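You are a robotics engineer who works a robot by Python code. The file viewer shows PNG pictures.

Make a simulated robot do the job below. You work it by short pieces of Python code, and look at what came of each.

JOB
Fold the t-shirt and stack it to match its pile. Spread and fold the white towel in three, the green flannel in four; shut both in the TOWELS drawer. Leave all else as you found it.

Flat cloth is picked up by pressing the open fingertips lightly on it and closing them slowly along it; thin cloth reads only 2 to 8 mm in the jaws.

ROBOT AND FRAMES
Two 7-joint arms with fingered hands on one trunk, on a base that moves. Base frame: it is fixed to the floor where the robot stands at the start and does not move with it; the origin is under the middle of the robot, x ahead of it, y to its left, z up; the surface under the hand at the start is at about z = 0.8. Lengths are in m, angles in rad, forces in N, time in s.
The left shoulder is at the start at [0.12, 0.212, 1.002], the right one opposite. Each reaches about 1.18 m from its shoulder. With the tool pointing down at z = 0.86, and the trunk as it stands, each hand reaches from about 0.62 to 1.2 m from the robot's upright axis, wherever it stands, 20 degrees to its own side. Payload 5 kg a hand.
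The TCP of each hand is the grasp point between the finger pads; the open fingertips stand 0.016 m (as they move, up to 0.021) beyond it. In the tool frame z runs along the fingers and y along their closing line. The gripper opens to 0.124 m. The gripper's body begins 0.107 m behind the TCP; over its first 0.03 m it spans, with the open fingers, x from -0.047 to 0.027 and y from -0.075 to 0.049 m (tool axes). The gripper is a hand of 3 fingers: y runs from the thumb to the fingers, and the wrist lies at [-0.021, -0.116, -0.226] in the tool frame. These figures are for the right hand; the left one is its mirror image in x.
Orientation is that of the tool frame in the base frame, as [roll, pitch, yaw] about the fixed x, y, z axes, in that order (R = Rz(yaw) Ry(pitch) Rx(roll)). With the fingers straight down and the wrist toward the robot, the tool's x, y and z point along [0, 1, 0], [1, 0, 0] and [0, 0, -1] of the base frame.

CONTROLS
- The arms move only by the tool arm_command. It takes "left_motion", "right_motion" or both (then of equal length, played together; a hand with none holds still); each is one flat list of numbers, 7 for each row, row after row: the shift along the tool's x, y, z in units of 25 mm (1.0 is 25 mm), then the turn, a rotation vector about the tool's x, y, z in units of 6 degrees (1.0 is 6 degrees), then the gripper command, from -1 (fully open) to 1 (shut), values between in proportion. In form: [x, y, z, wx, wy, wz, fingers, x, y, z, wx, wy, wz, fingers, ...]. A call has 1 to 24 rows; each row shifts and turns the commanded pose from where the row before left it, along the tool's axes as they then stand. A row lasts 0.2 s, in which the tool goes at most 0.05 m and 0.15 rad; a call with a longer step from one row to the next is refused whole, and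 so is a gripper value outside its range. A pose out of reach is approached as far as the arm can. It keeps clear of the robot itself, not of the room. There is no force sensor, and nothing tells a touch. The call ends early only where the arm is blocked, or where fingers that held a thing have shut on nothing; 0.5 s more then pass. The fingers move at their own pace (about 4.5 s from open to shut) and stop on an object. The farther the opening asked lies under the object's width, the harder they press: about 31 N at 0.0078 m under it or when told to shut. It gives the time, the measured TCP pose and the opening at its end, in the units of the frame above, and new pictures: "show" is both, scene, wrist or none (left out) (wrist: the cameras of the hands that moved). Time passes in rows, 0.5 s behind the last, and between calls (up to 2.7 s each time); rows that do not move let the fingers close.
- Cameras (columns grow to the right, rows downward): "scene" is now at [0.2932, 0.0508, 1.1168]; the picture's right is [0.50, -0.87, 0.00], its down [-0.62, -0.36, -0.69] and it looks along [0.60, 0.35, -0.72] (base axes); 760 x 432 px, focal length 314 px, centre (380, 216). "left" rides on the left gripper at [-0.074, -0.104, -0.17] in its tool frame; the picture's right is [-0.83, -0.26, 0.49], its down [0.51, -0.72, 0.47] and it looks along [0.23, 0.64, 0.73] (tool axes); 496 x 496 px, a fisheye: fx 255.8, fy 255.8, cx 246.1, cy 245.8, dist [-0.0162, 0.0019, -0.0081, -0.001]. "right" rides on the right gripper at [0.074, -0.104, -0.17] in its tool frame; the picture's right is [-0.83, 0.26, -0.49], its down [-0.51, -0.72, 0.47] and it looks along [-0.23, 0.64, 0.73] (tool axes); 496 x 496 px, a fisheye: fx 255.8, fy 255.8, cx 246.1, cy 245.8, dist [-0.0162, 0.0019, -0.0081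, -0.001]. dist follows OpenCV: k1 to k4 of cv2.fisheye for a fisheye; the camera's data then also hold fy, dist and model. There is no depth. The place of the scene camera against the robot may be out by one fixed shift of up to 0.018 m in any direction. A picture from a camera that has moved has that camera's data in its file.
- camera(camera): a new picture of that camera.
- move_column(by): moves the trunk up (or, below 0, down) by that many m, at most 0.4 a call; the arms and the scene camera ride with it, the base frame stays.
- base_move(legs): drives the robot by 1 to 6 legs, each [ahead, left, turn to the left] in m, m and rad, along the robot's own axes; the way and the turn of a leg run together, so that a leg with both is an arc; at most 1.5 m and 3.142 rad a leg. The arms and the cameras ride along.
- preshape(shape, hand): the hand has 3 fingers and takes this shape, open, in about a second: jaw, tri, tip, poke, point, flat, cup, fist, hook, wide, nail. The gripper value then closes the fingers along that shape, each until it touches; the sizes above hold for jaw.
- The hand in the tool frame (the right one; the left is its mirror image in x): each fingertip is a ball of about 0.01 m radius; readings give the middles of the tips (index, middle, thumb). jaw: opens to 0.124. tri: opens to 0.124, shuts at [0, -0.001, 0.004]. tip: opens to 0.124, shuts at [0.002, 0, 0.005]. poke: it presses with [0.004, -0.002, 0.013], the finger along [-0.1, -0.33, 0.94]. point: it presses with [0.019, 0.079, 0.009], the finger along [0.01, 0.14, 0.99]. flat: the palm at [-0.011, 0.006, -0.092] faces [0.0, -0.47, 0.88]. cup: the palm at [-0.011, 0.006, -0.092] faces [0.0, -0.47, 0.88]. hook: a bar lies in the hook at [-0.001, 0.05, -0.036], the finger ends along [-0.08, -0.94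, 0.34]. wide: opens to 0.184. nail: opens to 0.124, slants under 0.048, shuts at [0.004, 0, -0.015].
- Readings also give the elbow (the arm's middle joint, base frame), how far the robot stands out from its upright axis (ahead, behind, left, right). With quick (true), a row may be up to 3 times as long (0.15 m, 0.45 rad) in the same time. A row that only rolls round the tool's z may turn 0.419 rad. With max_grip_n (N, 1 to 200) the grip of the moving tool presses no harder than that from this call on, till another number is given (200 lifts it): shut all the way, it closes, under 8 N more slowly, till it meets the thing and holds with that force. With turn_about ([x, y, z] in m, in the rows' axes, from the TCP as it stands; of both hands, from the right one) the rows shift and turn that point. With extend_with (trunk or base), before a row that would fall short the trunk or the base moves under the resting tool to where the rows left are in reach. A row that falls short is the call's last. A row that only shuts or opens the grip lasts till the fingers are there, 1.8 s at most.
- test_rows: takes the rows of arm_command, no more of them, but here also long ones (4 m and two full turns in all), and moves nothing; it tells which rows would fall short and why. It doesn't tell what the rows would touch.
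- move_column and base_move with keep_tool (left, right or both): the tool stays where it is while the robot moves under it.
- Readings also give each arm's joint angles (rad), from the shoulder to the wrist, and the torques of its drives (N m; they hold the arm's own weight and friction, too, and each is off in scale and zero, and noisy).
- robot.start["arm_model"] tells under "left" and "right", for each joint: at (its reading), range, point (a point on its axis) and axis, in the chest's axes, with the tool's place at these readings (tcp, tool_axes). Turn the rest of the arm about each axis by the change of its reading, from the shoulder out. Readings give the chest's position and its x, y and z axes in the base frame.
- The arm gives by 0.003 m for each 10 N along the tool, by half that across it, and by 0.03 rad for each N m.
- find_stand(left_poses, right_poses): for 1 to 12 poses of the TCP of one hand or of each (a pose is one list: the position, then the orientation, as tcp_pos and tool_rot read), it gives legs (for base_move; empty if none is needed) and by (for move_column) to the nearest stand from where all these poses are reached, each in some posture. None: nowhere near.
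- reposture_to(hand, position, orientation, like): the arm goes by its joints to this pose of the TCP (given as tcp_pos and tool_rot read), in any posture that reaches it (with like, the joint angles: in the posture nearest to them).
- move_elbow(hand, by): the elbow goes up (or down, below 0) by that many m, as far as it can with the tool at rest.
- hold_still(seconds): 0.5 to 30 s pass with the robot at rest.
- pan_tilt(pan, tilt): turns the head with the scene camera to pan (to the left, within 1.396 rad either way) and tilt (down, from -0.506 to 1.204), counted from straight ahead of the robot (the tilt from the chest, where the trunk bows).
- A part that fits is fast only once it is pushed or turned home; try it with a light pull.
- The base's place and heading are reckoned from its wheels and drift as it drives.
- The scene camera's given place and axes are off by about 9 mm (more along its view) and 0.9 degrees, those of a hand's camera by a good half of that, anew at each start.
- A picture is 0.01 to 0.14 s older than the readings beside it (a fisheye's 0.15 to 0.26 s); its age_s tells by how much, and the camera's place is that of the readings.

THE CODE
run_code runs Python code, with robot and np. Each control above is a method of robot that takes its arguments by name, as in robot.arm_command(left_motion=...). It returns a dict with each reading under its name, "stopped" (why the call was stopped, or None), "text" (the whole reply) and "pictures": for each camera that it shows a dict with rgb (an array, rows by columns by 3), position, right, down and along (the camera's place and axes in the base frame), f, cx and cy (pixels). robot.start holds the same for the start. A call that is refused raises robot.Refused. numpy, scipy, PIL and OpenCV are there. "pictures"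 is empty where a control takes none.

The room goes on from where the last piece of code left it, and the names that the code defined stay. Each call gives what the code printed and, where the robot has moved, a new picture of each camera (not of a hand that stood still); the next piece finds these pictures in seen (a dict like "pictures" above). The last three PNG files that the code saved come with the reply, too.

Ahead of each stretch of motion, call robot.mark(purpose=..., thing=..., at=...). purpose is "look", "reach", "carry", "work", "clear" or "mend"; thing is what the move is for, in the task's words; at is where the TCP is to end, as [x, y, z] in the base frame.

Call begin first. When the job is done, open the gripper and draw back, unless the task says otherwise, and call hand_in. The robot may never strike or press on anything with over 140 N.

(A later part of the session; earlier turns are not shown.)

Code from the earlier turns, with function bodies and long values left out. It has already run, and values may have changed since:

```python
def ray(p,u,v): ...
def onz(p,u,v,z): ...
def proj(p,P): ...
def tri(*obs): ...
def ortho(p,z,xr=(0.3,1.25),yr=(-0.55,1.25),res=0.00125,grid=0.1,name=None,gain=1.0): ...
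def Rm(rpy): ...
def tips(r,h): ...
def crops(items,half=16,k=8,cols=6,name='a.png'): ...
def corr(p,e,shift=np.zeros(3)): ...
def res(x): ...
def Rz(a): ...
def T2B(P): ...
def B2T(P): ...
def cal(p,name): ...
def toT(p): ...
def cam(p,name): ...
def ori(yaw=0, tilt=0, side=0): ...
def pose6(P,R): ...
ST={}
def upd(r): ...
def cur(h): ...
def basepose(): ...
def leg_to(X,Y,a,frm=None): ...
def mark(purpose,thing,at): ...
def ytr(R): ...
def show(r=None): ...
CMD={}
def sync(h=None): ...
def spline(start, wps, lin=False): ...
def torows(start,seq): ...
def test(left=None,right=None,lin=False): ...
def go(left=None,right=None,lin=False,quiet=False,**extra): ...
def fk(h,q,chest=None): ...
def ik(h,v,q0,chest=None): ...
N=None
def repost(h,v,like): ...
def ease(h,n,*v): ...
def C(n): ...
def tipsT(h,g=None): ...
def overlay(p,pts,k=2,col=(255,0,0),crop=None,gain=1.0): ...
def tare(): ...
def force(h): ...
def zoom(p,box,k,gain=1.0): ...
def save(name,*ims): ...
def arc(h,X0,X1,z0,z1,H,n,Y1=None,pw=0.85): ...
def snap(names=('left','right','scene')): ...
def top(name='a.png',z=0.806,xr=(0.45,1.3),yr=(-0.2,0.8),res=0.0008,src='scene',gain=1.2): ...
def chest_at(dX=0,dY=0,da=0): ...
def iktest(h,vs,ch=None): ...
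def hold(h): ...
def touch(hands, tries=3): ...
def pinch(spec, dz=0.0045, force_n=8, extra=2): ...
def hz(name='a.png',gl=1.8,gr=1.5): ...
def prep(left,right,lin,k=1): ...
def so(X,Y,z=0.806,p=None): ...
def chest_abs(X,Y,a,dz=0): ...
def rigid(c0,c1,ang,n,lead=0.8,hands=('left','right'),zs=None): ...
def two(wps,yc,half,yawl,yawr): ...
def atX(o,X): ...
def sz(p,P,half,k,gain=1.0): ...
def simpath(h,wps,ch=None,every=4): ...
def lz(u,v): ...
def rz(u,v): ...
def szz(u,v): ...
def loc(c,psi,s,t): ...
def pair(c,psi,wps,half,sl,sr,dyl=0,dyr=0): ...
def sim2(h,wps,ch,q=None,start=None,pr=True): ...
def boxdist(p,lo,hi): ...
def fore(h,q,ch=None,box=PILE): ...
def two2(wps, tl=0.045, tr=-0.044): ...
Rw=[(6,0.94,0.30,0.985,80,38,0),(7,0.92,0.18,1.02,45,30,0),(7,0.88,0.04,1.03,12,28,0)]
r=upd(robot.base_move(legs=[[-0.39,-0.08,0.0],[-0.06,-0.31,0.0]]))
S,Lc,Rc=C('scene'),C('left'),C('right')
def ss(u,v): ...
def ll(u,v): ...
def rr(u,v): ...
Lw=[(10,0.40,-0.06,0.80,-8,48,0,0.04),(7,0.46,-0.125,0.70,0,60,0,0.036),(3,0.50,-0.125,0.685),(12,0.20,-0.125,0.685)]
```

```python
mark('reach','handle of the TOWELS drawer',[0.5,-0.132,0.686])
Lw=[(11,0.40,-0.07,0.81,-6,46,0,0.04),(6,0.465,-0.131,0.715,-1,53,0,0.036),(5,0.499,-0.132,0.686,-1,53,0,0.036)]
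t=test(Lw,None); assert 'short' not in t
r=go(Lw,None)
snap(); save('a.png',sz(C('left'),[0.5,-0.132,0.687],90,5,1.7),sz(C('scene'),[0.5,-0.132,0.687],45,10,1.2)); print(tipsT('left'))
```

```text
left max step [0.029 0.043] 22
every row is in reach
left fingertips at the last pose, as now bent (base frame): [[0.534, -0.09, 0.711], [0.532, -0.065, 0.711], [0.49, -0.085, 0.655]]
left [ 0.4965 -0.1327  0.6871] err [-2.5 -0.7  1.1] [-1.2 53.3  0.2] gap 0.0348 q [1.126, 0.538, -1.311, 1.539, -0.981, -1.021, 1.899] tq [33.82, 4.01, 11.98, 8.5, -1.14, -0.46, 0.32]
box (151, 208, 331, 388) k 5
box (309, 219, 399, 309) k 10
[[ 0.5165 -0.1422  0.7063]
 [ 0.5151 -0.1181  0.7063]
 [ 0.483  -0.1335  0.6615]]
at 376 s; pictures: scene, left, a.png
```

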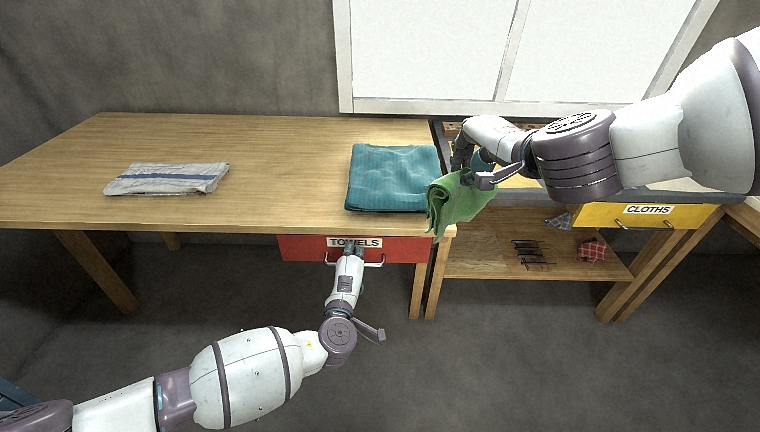

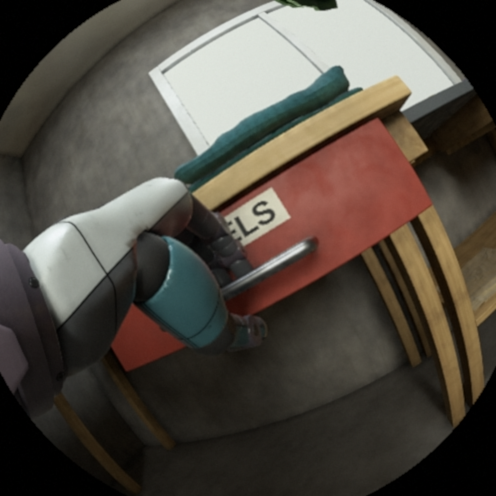

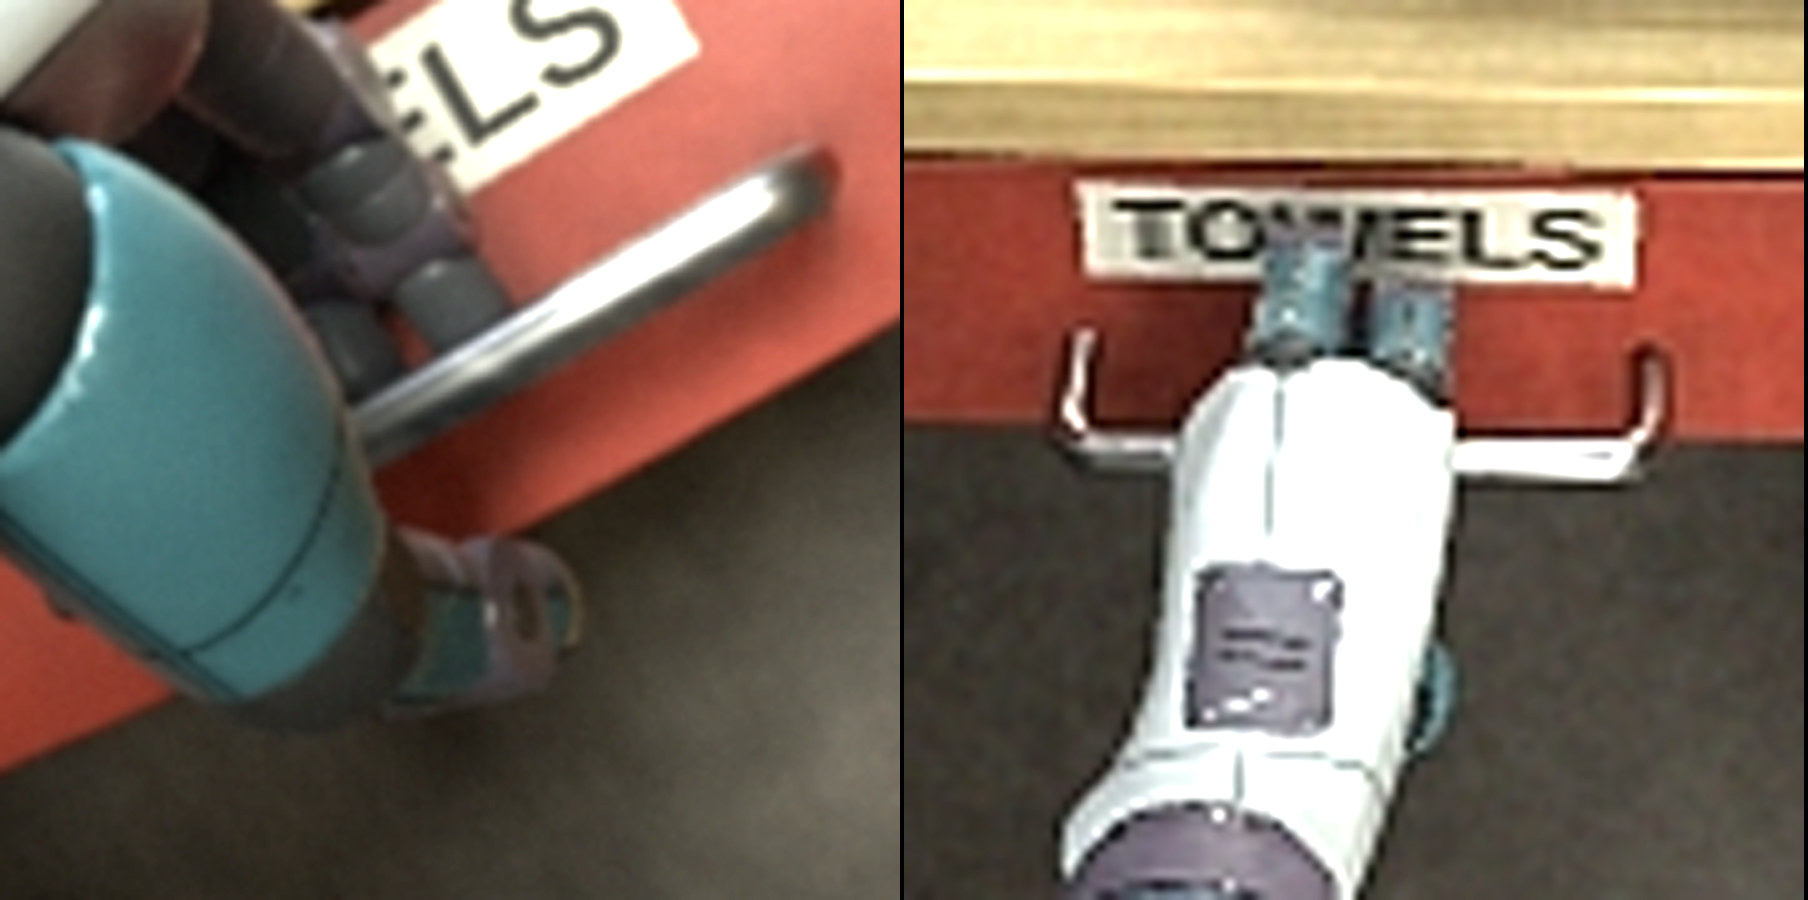

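```python
Lc=C('left')
for u,v in [(380,428),(560,322),(760,208)]:
    o=(Lc,151+u/5,208+v/5)
    print(atX(o,0.492),atX(o,0.498),atX(o,0.504))
print(tri((Lc,151+790/5,208+190/5),(C('scene'),309+(1625-904)/10,219+460/10)))
print(tri((Lc,151+700/5,208+42/5),(C('scene'),309+(1635-904)/10,219+288/10)))
print(tri((Lc,433,205),(C('scene'),243+922/5,143+600/5)))
```

```text
[ 0.492 -0.126  0.696] [ 0.498 -0.124  0.696] [ 0.504 -0.121  0.696]
[ 0.492 -0.162  0.696] [ 0.498 -0.16   0.696] [ 0.504 -0.159  0.696]
[ 0.492 -0.198  0.696] [ 0.498 -0.198  0.695] [ 0.504 -0.198  0.695]
(array([ 0.4888, -0.2057,  0.6958]), [0.0021, 0.0021])
(array([ 0.5253, -0.2068,  0.7254]), [0.0033, 0.0033])
(array([ 0.5337, -0.3412,  0.6589]), [0.0036, 0.0036])
at 376 s; pictures: none, as the robot has not moved
```

```python
mark('work','open the TOWELS drawer',[0.39,-0.131,0.694])
r=go([(3,0.4945,-0.132,0.693,N,N,N,0.02),(4,N,N,N,N,N,N,0.0),(2,)],None,lin=True,max_grip_n=30)
print(ST['left_fingertips']); tare()
r=go(ease('left',9,0.39,-0.1305,0.693),None)
print(force('left'))
snap(); save('a.png',sz(C('scene'),[0.45,-0.132,0.70],110,5,1.2))
```

```text
left [ 0.4957 -0.1323  0.6892] err [ 1.2 -0.3 -3.8] [-1.1 53.   0. ] gap 0.008 q [1.124, 0.543, -1.306, 1.555, -0.97, -1.021, 1.885] tq [42.03, 1.87, 17.85, 14.47, -3.92, -1.37, 0.62]
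[[-0.009, 0.0075, 0.0024], [0.0139, 0.008, 0.0025], [-0.0014, -0.0072, 0.0012]]
left [ 0.3935 -0.1312  0.6892] err [ 3.5 -0.7 -3.8] [-1.1 52.9  0.2] gap 0.0049 q [1.021, 0.632, -1.346, 1.773, -1.019, -1.159, 1.834] tq [30.94, 6.31, 13.81, 17.45, -4.12, -1.81, 0.49]
[20.8571 -5.5317 -3.0769]
box (242, 165, 462, 385) k 5
at 380 s; pictures: scene, left, a.png
```

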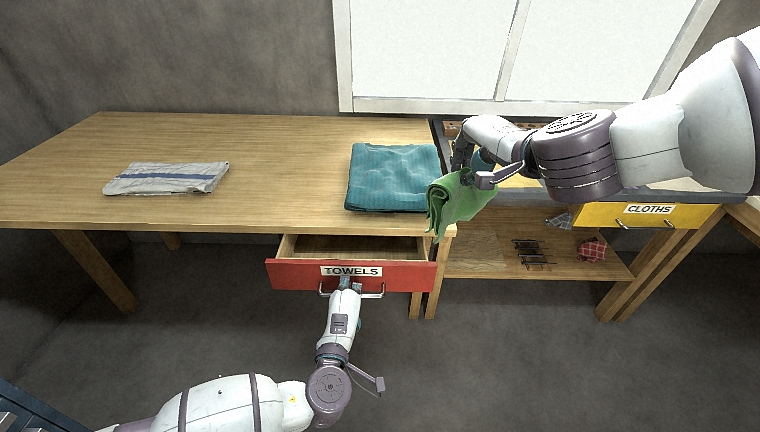

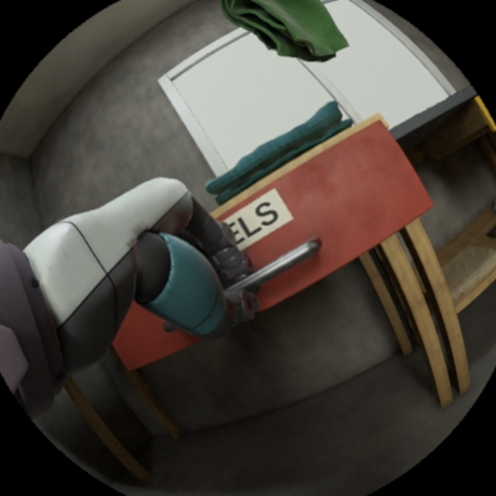

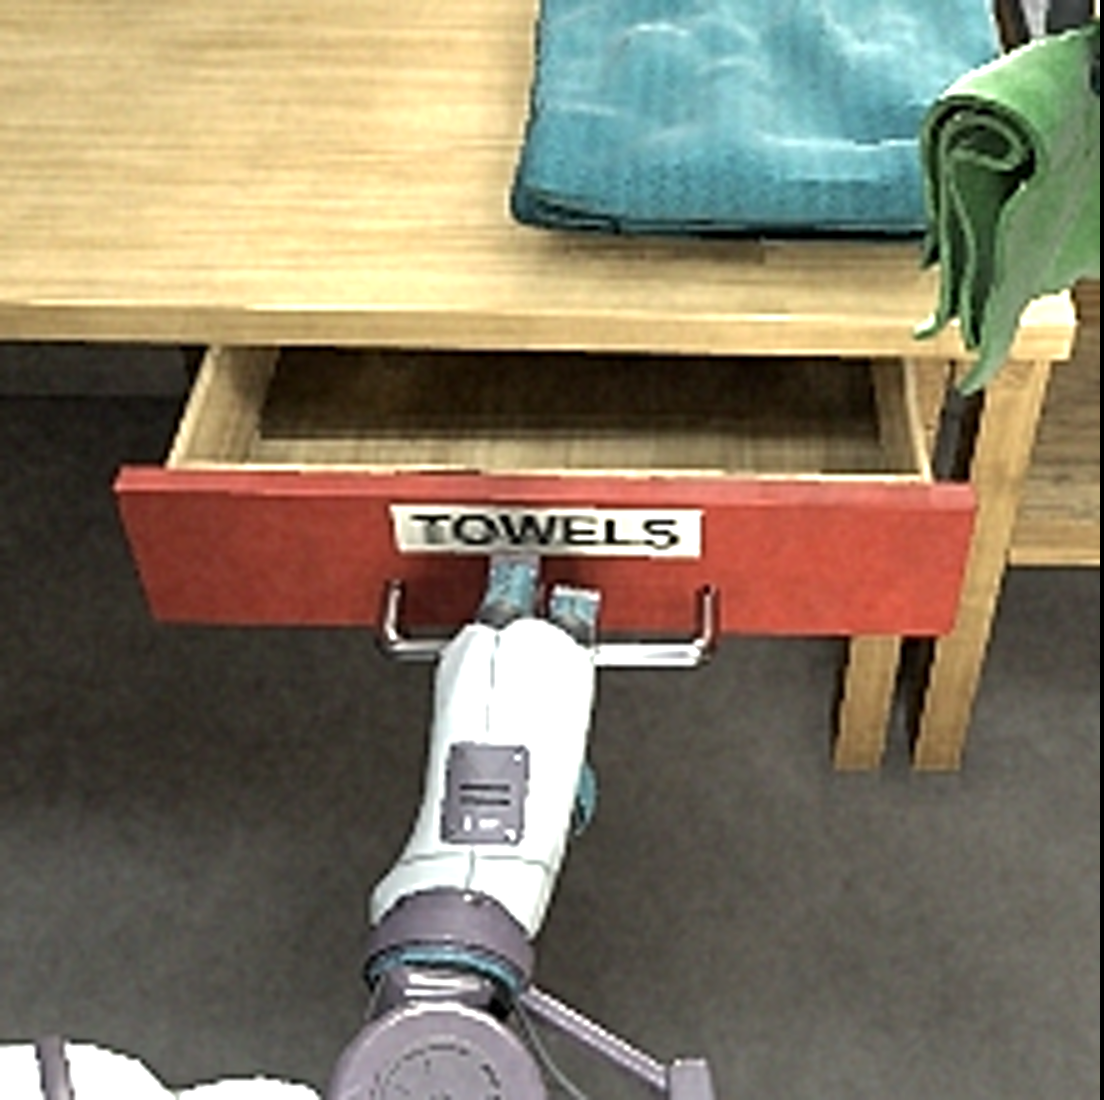

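```python
mark('work','open the TOWELS drawer',[0.29,-0.13,0.69])
r=go(ease('left',9,0.29,-0.1295,0.690),None)
print(force('left'))
snap(); save('a.png',sz(C('scene'),[0.42,-0.132,0.70],120,4.5,1.4))
save('b.png',zoom(seen['right'],(0,230,200,440),4,1.6))
```

```text
left [ 0.2943 -0.1327  0.6875] err [ 4.3 -3.2 -2.5] [-1.1 53.   0.1] gap 0.0036 q [0.913, 0.688, -1.395, 1.934, -1.11, -1.281, 1.803] tq [22.56, 10.88, 10.79, 17.39, -3.73, -2.64, 0.36]
[ 32.6786 -11.3377  -3.2157]
box (231, 164, 471, 404) k 4.5
at 383 s; pictures: scene, left, a.png, b.png
```

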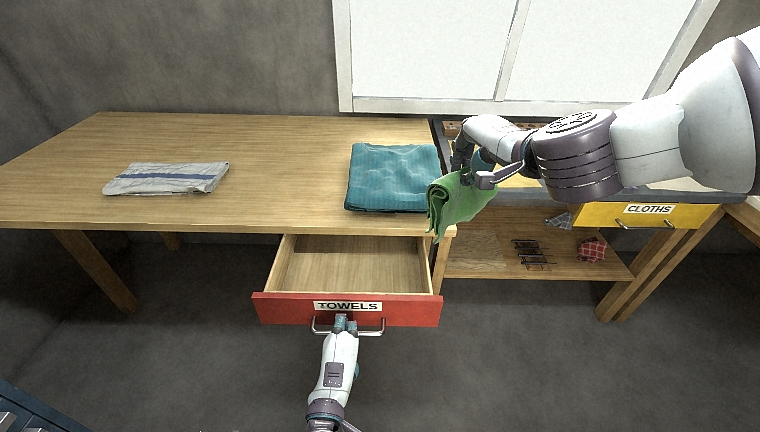

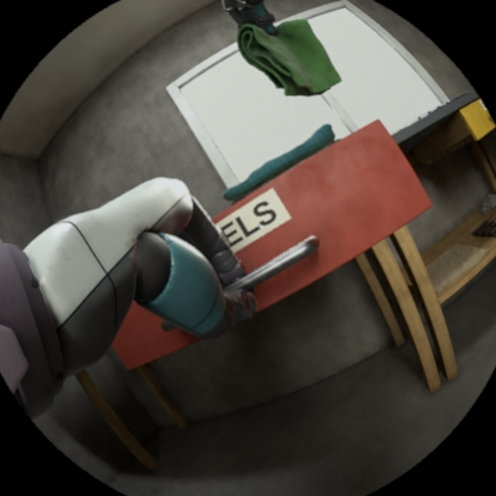

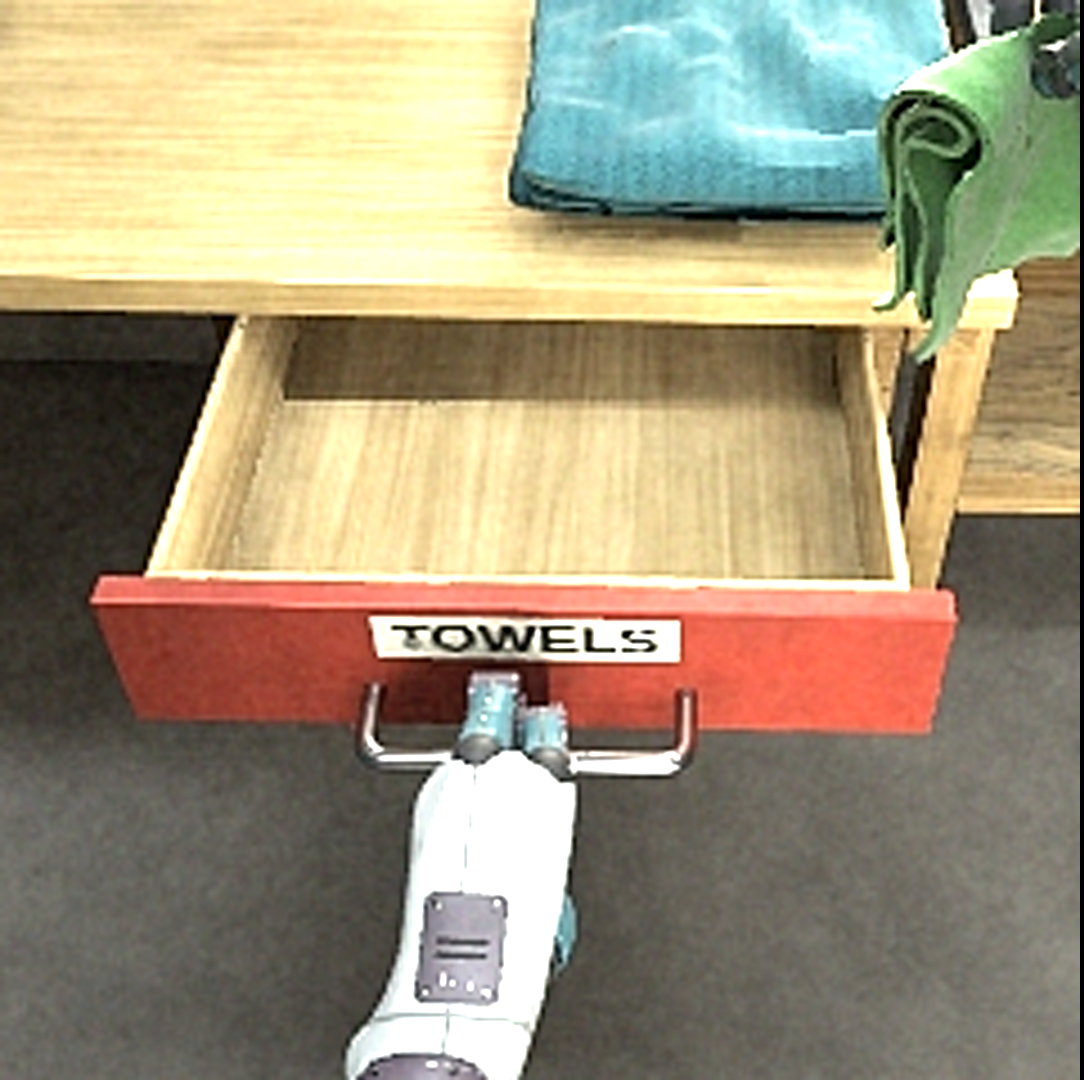

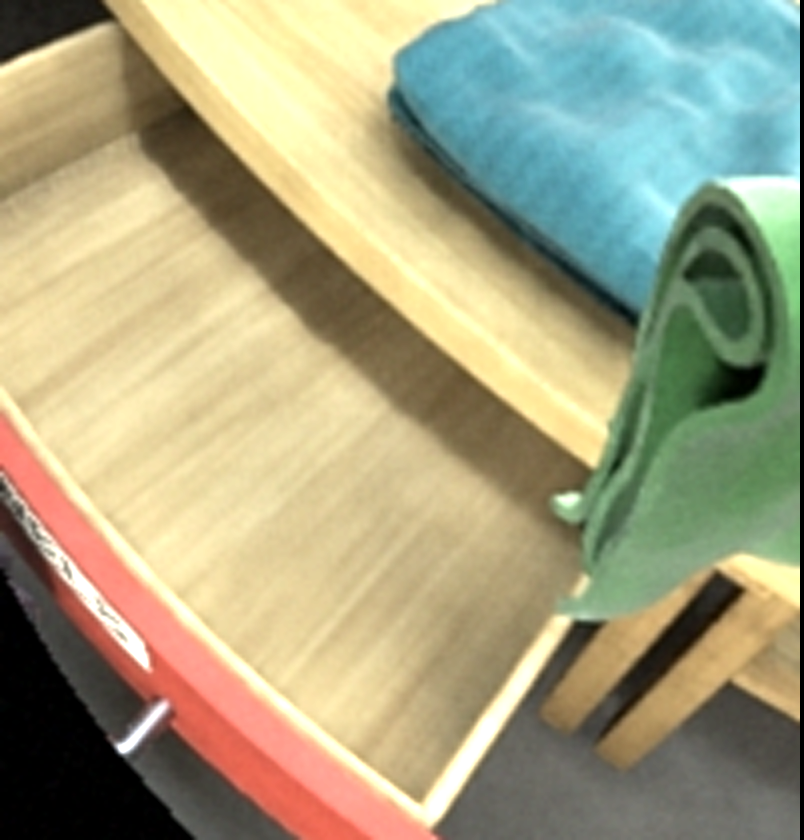

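```python
mark('work','open the TOWELS drawer',[0.235,-0.132,0.689])
r=go([(8,0.235,-0.1325,0.688)],None)
print(force('left'),ST['left_fingertips'])
snap(); save('a.png',sz(C('scene'),[0.40,-0.132,0.70],130,4,1.4))
```

```text
left [ 0.2401 -0.131   0.6856] err [ 5.1  1.5 -2.4] [-0.9 53.   0.1] gap 0.0002 q [0.85, 0.71, -1.428, 1.998, -1.176, -1.346, 1.791] tq [19.72, 3.81, 7.49, 20.48, -4.69, 0.24, 0.79]
[35.6045 -0.0612 -4.0275] [[-0.0101, 0.0077, 0.0039], [0.0162, 0.0042, 0.0017], [-0.0007, -0.0036, 0.0011]]
box (221, 161, 481, 421) k 4
at 386 s; pictures: scene, left, a.png
```

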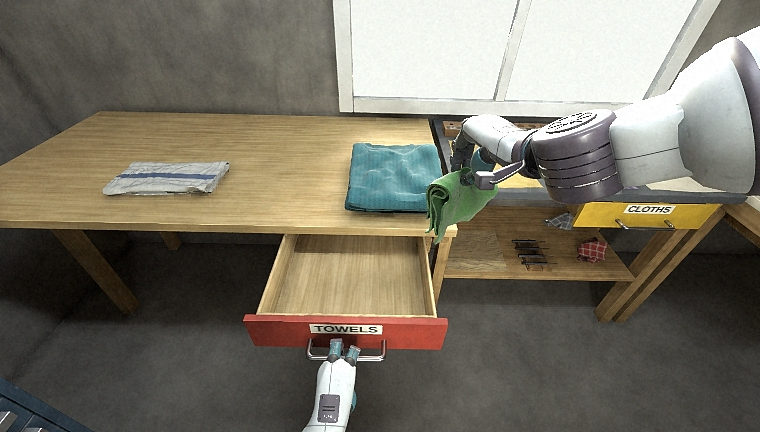

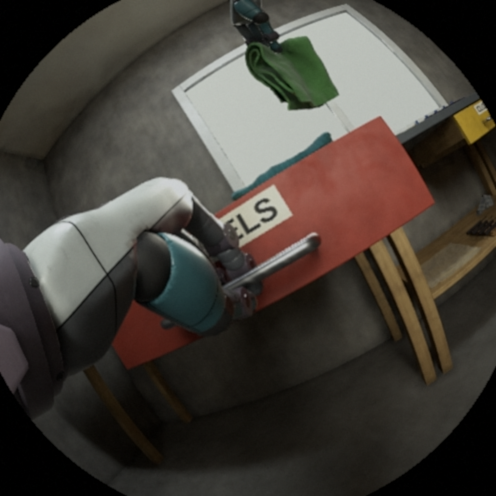

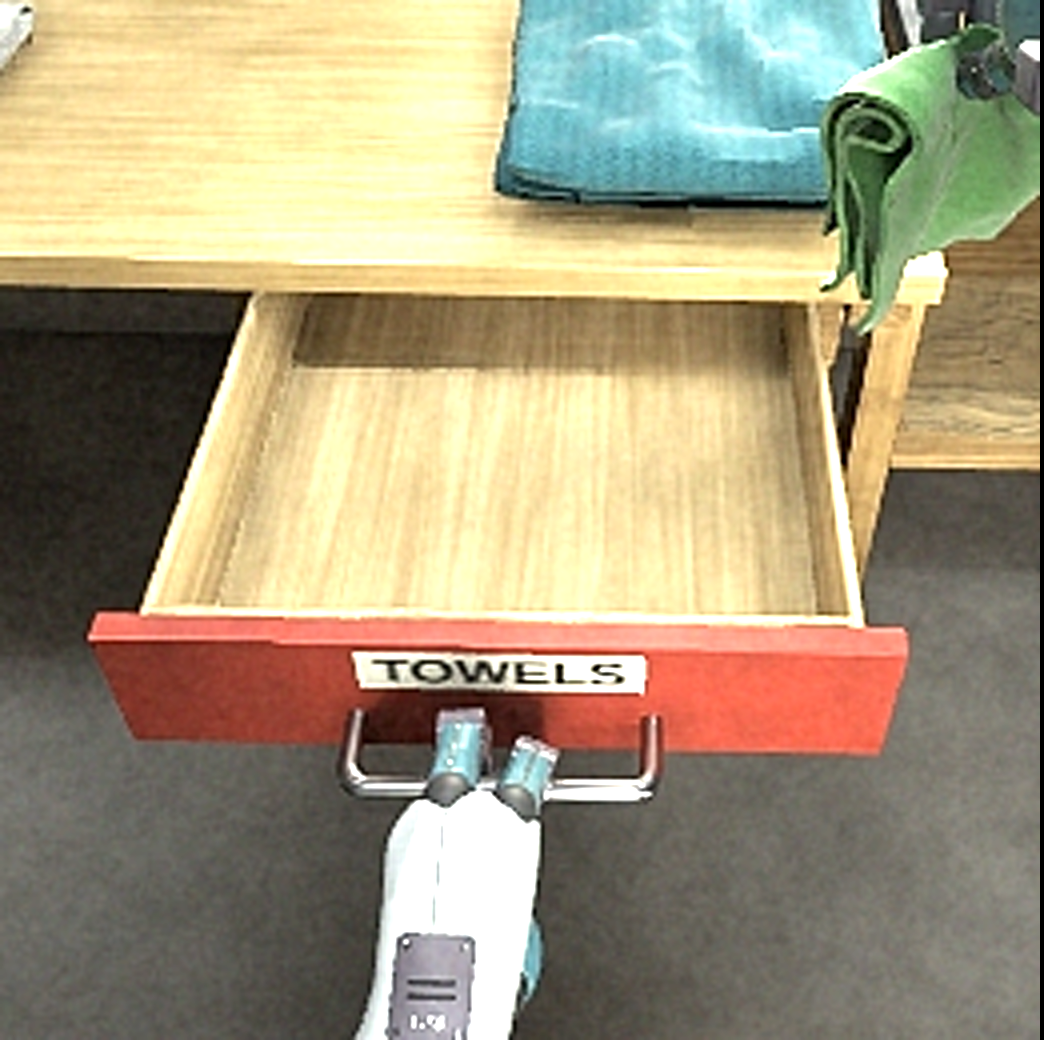

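```python
S,Lc,Rc=C('scene'),C('left'),C('right')
def ss(u,v): return (S,221+u/4,161+v/4)
print('front top L',atX(ss(90,641),0.281),'R',atX(ss(907,658),0.277))
for z in (0.745,0.755,0.76):
    print(z,'wall tops',[onz(*ss(u,v),z).round(3) for u,v in [(152,608),(261,296),(850,622),(808,305),(500,612),(500,622)]])
for z in (0.66,0.665,0.67,0.68):
    print(z,'floor',[onz(*ss(u,v),z).round(3) for u,v in [(222,600),(294,366),(308,297),(815,612),(797,378),(500,298)]])
save('a.png',zoom(seen['right'],(0,230,220,470),4,1.6))
```

```text
front top L [0.281 0.083 0.751] R [ 0.277 -0.345  0.749]
0.745 wall tops [array([0.305, 0.059, 0.745]), array([0.55 , 0.056, 0.745]), array([ 0.301, -0.319,  0.745]), array([ 0.549, -0.323,  0.745]), array([ 0.305, -0.129,  0.745]), array([ 0.299, -0.129,  0.745])]
0.755 wall tops [array([0.299, 0.055, 0.755]), array([0.54 , 0.052, 0.755]), array([ 0.294, -0.317,  0.755]), array([ 0.538, -0.32 ,  0.755]), array([ 0.298, -0.13 ,  0.755]), array([ 0.292, -0.13 ,  0.755])]
0.76 wall tops [array([0.295, 0.053, 0.76 ]), array([0.534, 0.05 , 0.76 ]), array([ 0.291, -0.316,  0.76 ]), array([ 0.533, -0.319,  0.76 ]), array([ 0.295, -0.13 ,  0.76 ]), array([ 0.289, -0.131,  0.76 ])]
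0.66 floor [array([0.366, 0.053, 0.66 ]), array([0.565, 0.049, 0.66 ]), array([0.639, 0.053, 0.66 ]), array([ 0.361, -0.316,  0.66 ]), array([ 0.559, -0.325,  0.66 ]), array([ 0.641, -0.097,  0.66 ])]
0.665 floor [array([0.362, 0.051, 0.665]), array([0.56 , 0.047, 0.665]), array([0.634, 0.052, 0.665]), array([ 0.358, -0.315,  0.665]), array([ 0.554, -0.324,  0.665]), array([ 0.635, -0.098,  0.665])]
0.67 floor [array([0.359, 0.049, 0.67 ]), array([0.555, 0.046, 0.67 ]), array([0.628, 0.05 , 0.67 ]), array([ 0.355, -0.314,  0.67 ]), array([ 0.55 , -0.323,  0.67 ]), array([ 0.63 , -0.099,  0.67 ])]
0.68 floor [array([0.353, 0.046, 0.68 ]), array([0.546, 0.042, 0.68 ]), array([0.618, 0.046, 0.68 ]), array([ 0.348, -0.312,  0.68 ]), array([ 0.54 , -0.321,  0.68 ]), array([ 0.62, -0.1 ,  0.68])]
at 386 s; pictures: a.png
```

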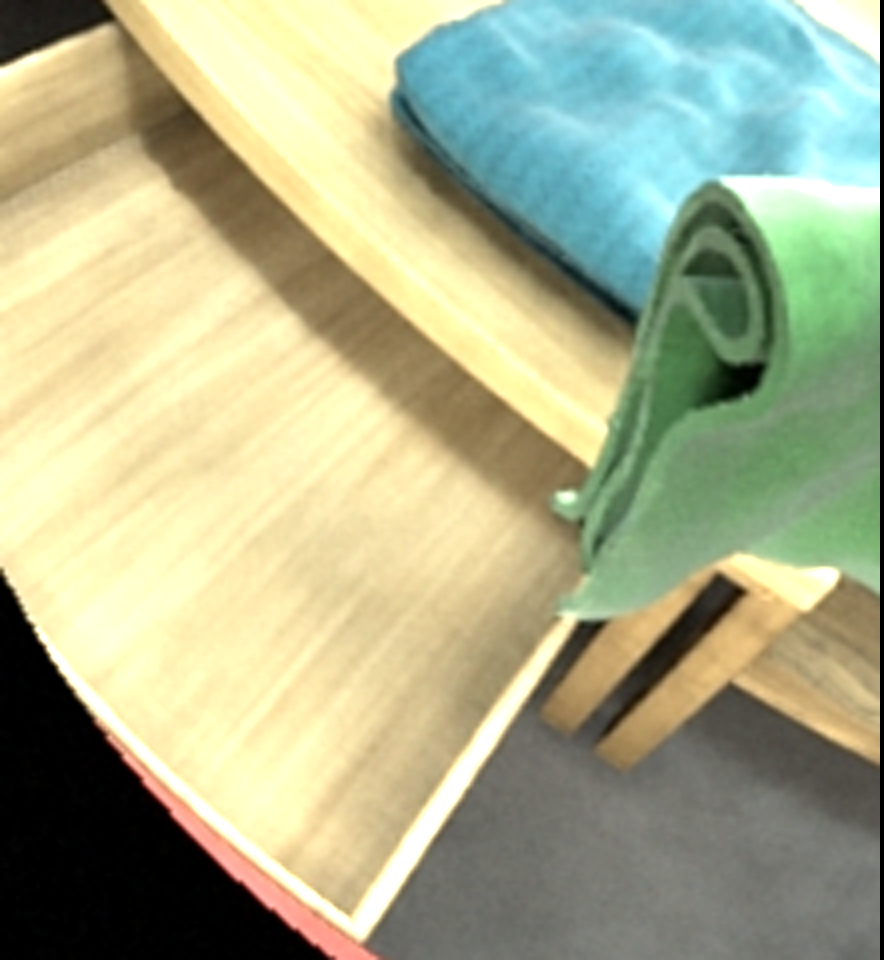

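```python
mark('work','open the TOWELS drawer',[0.193,-0.132,0.687])
for X in (0.214,0.193):
    r=go([(4,X,-0.132,0.687)],None); e=cur('left')[0][0]-X
    if e>0.009 or r['stopped']: print('stop reached'); break
snap(); save('a.png',sz(C('scene'),[0.40,-0.132,0.70],140,4,1.4))
```

```text
left [ 0.2192 -0.1312  0.6849] err [ 5.2  0.8 -2.1] [-1.  53.   0.2] gap 0.0 q [0.819, 0.717, -1.435, 2.019, -1.208, -1.363, 1.785] tq [17.29, 5.27, 5.9, 19.69, -4.06, 0.13, 0.58]
left [ 0.1984 -0.1308  0.6847] err [ 5.4  1.2 -2.3] [-1.2 53.   0.4] gap 0.0 q [0.799, 0.726, -1.456, 2.04, -1.234, -1.389, 1.782] tq [15.03, 5.22, 5.27, 19.36, -3.99, 0.06, 0.61]
box (211, 151, 491, 431) k 4
at 389 s; pictures: scene, left, a.png
```

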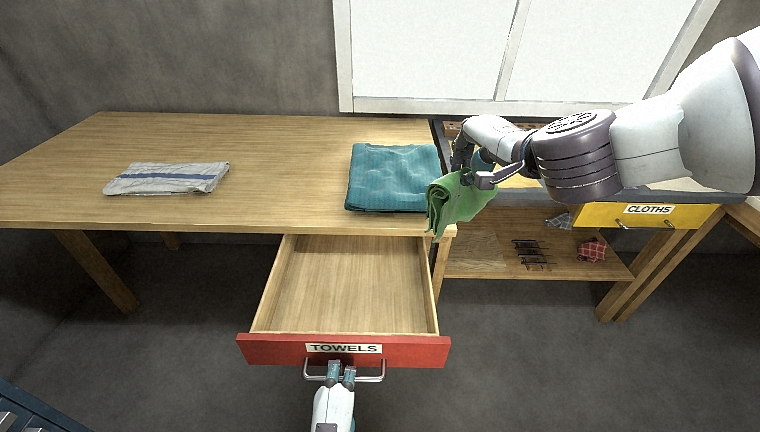

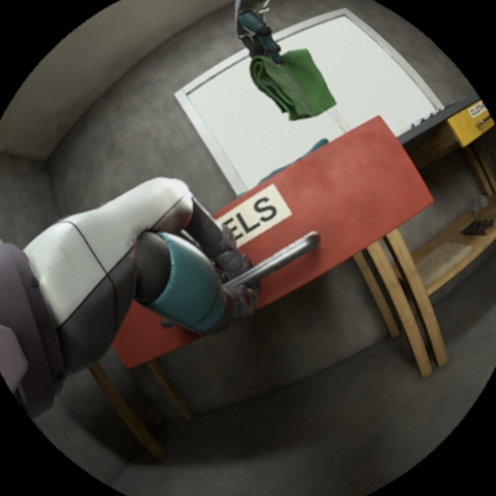

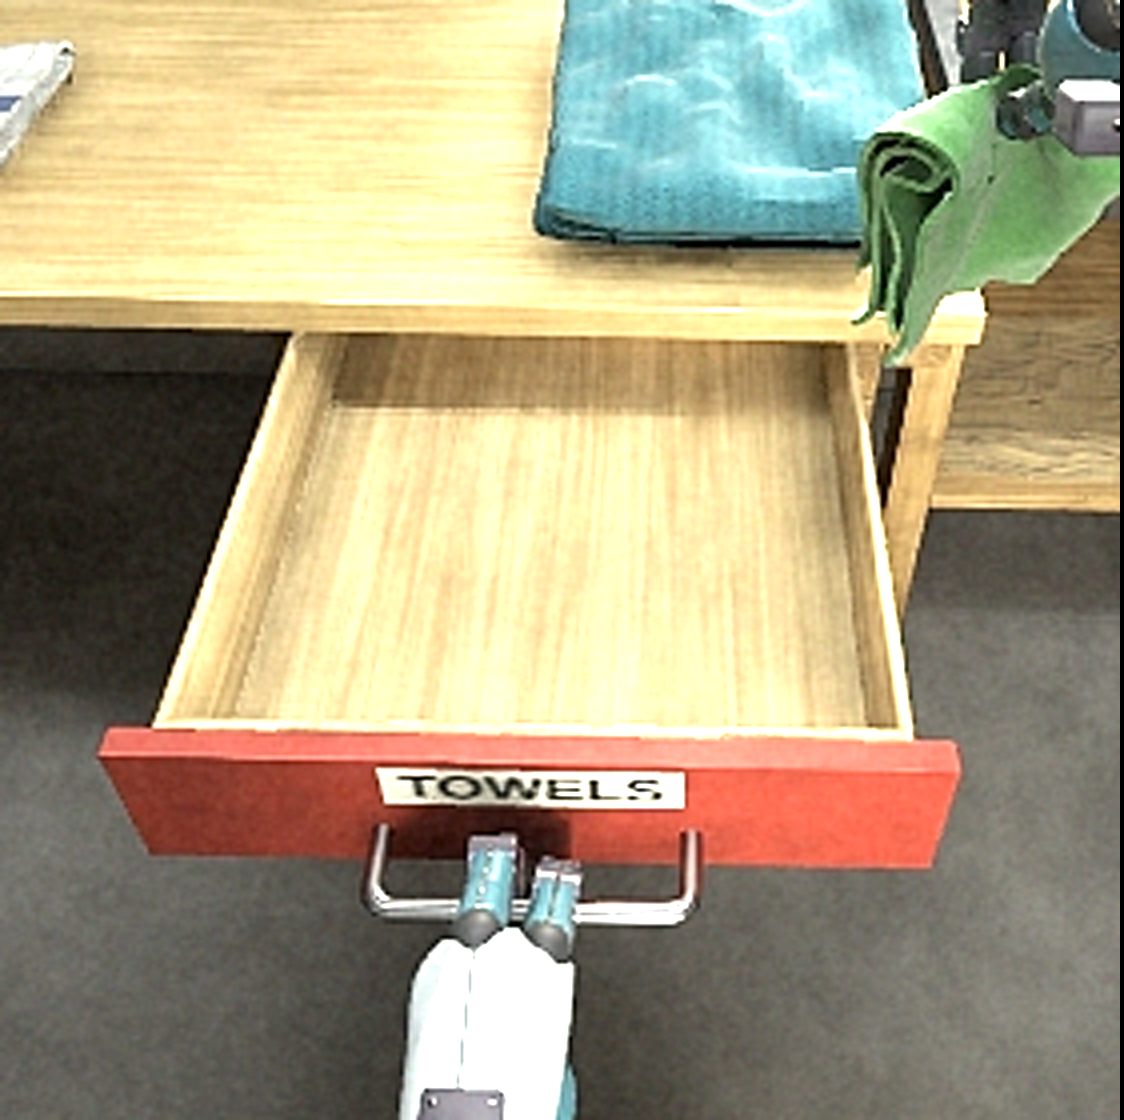

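```python
mark('clear','handle of the TOWELS drawer',[0.33,0.2,0.92])
Lw=[(1,0.198,-0.131,0.687,N,N,N,0.01),(5,0.192,-0.131,0.689,N,N,N,0.036),(4,0.155,-0.125,0.722,N,50,N,0.045),(7,0.19,0.02,0.82,-4,30,0,0.052),(8,0.35,0.2,0.92,-4,12,0,0.052)]
t=test(Lw,None); assert 'short' not in t
r=go(Lw,None)
mark('carry','the folded green flannel',[0.47,-0.17,0.84])
Rw=[(7,0.43,-0.21,0.94,3,40,0),(6,0.465,-0.17,0.835,0,48,0)]
t=test(None,Rw); sim2('right',Rw+[(8,0.44,-0.17,0.72,0,30,0),(5,0.50,-0.17,0.69,0,30,0)],None)
if 'short' not in t:
    r=go(None,Rw)
snap(); save('a.png',sz(C('scene'),[0.46,-0.15,0.74],90,6,1.2))
save('b.png',sz(C('left'),[0.48,-0.17,0.76],80,5,1.6),sz(C('right'),[0.48,-0.17,0.76],130,3,1.5))
```

```text
left max step [0.038 0.061] 25
left hand would fall short: row 16, 17, 18 (row 16: joint 4 at its end (1 is at the shoulder); short by 0.017 m and 0.035 rad; another posture of the arm reaches the last pose; with extend_with the robot looks for a place from which the rows are in reach)
left fingertips at the last pose, as now bent (base frame): [[0.339, 0.224, 0.917], [0.332, 0.248, 0.918], [0.326, 0.231, 0.918]]
Traceback (most recent call last):
  File "code130", line 3, in <module>
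    t=test(Lw,None); assert 'short' not in t
                            ^^^^^^^^^^^^^^^^
AssertionError
at 389 s; pictures: scene
```

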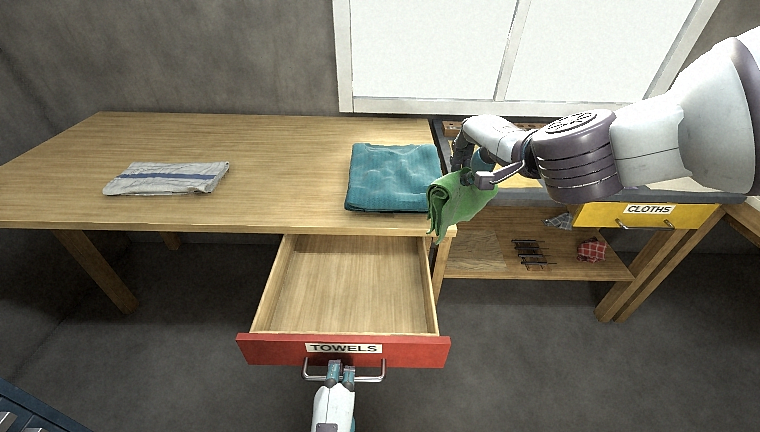

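```python
mark('clear','handle of the TOWELS drawer',[0.36,0.17,0.92])
Lw=[(1,0.198,-0.131,0.687,N,N,N,0.01),(5,0.192,-0.131,0.689,N,N,N,0.036),(4,0.16,-0.125,0.72,N,52,N,0.045),(4,0.19,-0.08,0.795,-2,50,0,0.052),(4,0.28,0.03,0.86,-8,38,0,0.052),(6,0.37,0.17,0.92,-20,20,0,0.052)]
t=test(Lw,None); assert 'short' not in t
r=go(Lw,None)
mark('carry','the folded green flannel',[0.47,-0.17,0.84])
Rw=[(7,0.43,-0.21,0.94,3,40,0),(6,0.465,-0.17,0.835,0,48,0)]
t=test(None,Rw); sim2('right',Rw+[(8,0.44,-0.17,0.72,0,30,0),(5,0.50,-0.17,0.69,0,30,0)],None)
if 'short' not in t:
    r=go(None,Rw)
snap(); save('a.png',sz(C('scene'),[0.46,-0.15,0.74],90,6,1.2))
save('b.png',sz(C('left'),[0.48,-0.17,0.76],80,5,1.6),sz(C('right'),[0.48,-0.17,0.76],130,3,1.5))
```

```text
left max step [0.044 0.072] 24
every row is in reach
left fingertips at the last pose, as now bent (base frame): [[0.359, 0.195, 0.918], [0.359, 0.218, 0.918], [0.349, 0.203, 0.918]]
left [0.3702 0.1695 0.9201] err [ 0.2 -0.5  0.1] [-19.9  20.   -0.1] gap 0.052 q [1.525, 1.438, -1.265, 2.084, 0.824, -0.492, 0.682] tq [22.0, 15.0, 16.86, 2.74, -0.38, 1.38, 0.31]
right max step [0.03  0.044] 13
every row is in reach
right fingertips at the last pose, as now bent (base frame): [[0.488, -0.115, 0.841], [0.493, -0.138, 0.843], [0.472, -0.129, 0.824]]
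r [ 0.43 -0.21  0.94  3.   40.    0.  ] [ 2.37  0.44 -2.34  2.12  0.06 -1.42  2.24] m 0.22 elb [ 0.18 -0.58  1.32] wr [ 0.2  -0.24  1.04] cam [ 0.24 -0.15  1.  ]
r [ 0.46 -0.17  0.84  0.   48.    0.  ] [ 2.12  0.26 -2.38  1.86 -0.09 -1.58  2.34] m 0.19 elb [ 0.21 -0.5   1.21] wr [ 0.22 -0.19  0.9 ] cam [ 0.27 -0.1   0.87]
r [ 0.44 -0.17  0.72  0.   30.    0.  ] [ 2.03  0.26 -2.36  1.78  0.08 -1.34  2.32] m 0.2 elb [ 0.21 -0.5   1.17] wr [ 0.23 -0.19  0.86] cam [ 0.26 -0.1   0.82]
r [ 0.5  -0.17  0.69  0.   30.    0.  ] [ 1.99  0.22 -2.36  1.58  0.07 -1.2   2.32] m 0.2 elb [ 0.21 -0.49  1.15] wr [ 0.29 -0.19  0.83] cam [ 0.32 -0.1   0.79]
worst 0.0
right [ 0.4653 -0.1694  0.8351] err [0.3 0.6 0.1] [-0.  48.1 -0.3] gap 0.0088 q [1.972, 0.375, -2.18, 1.854, -0.223, -1.552, 2.15] tq [40.32, 0.45, 16.55, 1.62, -1.58, -1.15, 0.27]
box (269, 172, 449, 352) k 6
box (324, 110, 484, 270) k 5
box (78, 225, 338, 485) k 3
at 400 s; pictures: scene, right, left, a.png, b.png
```

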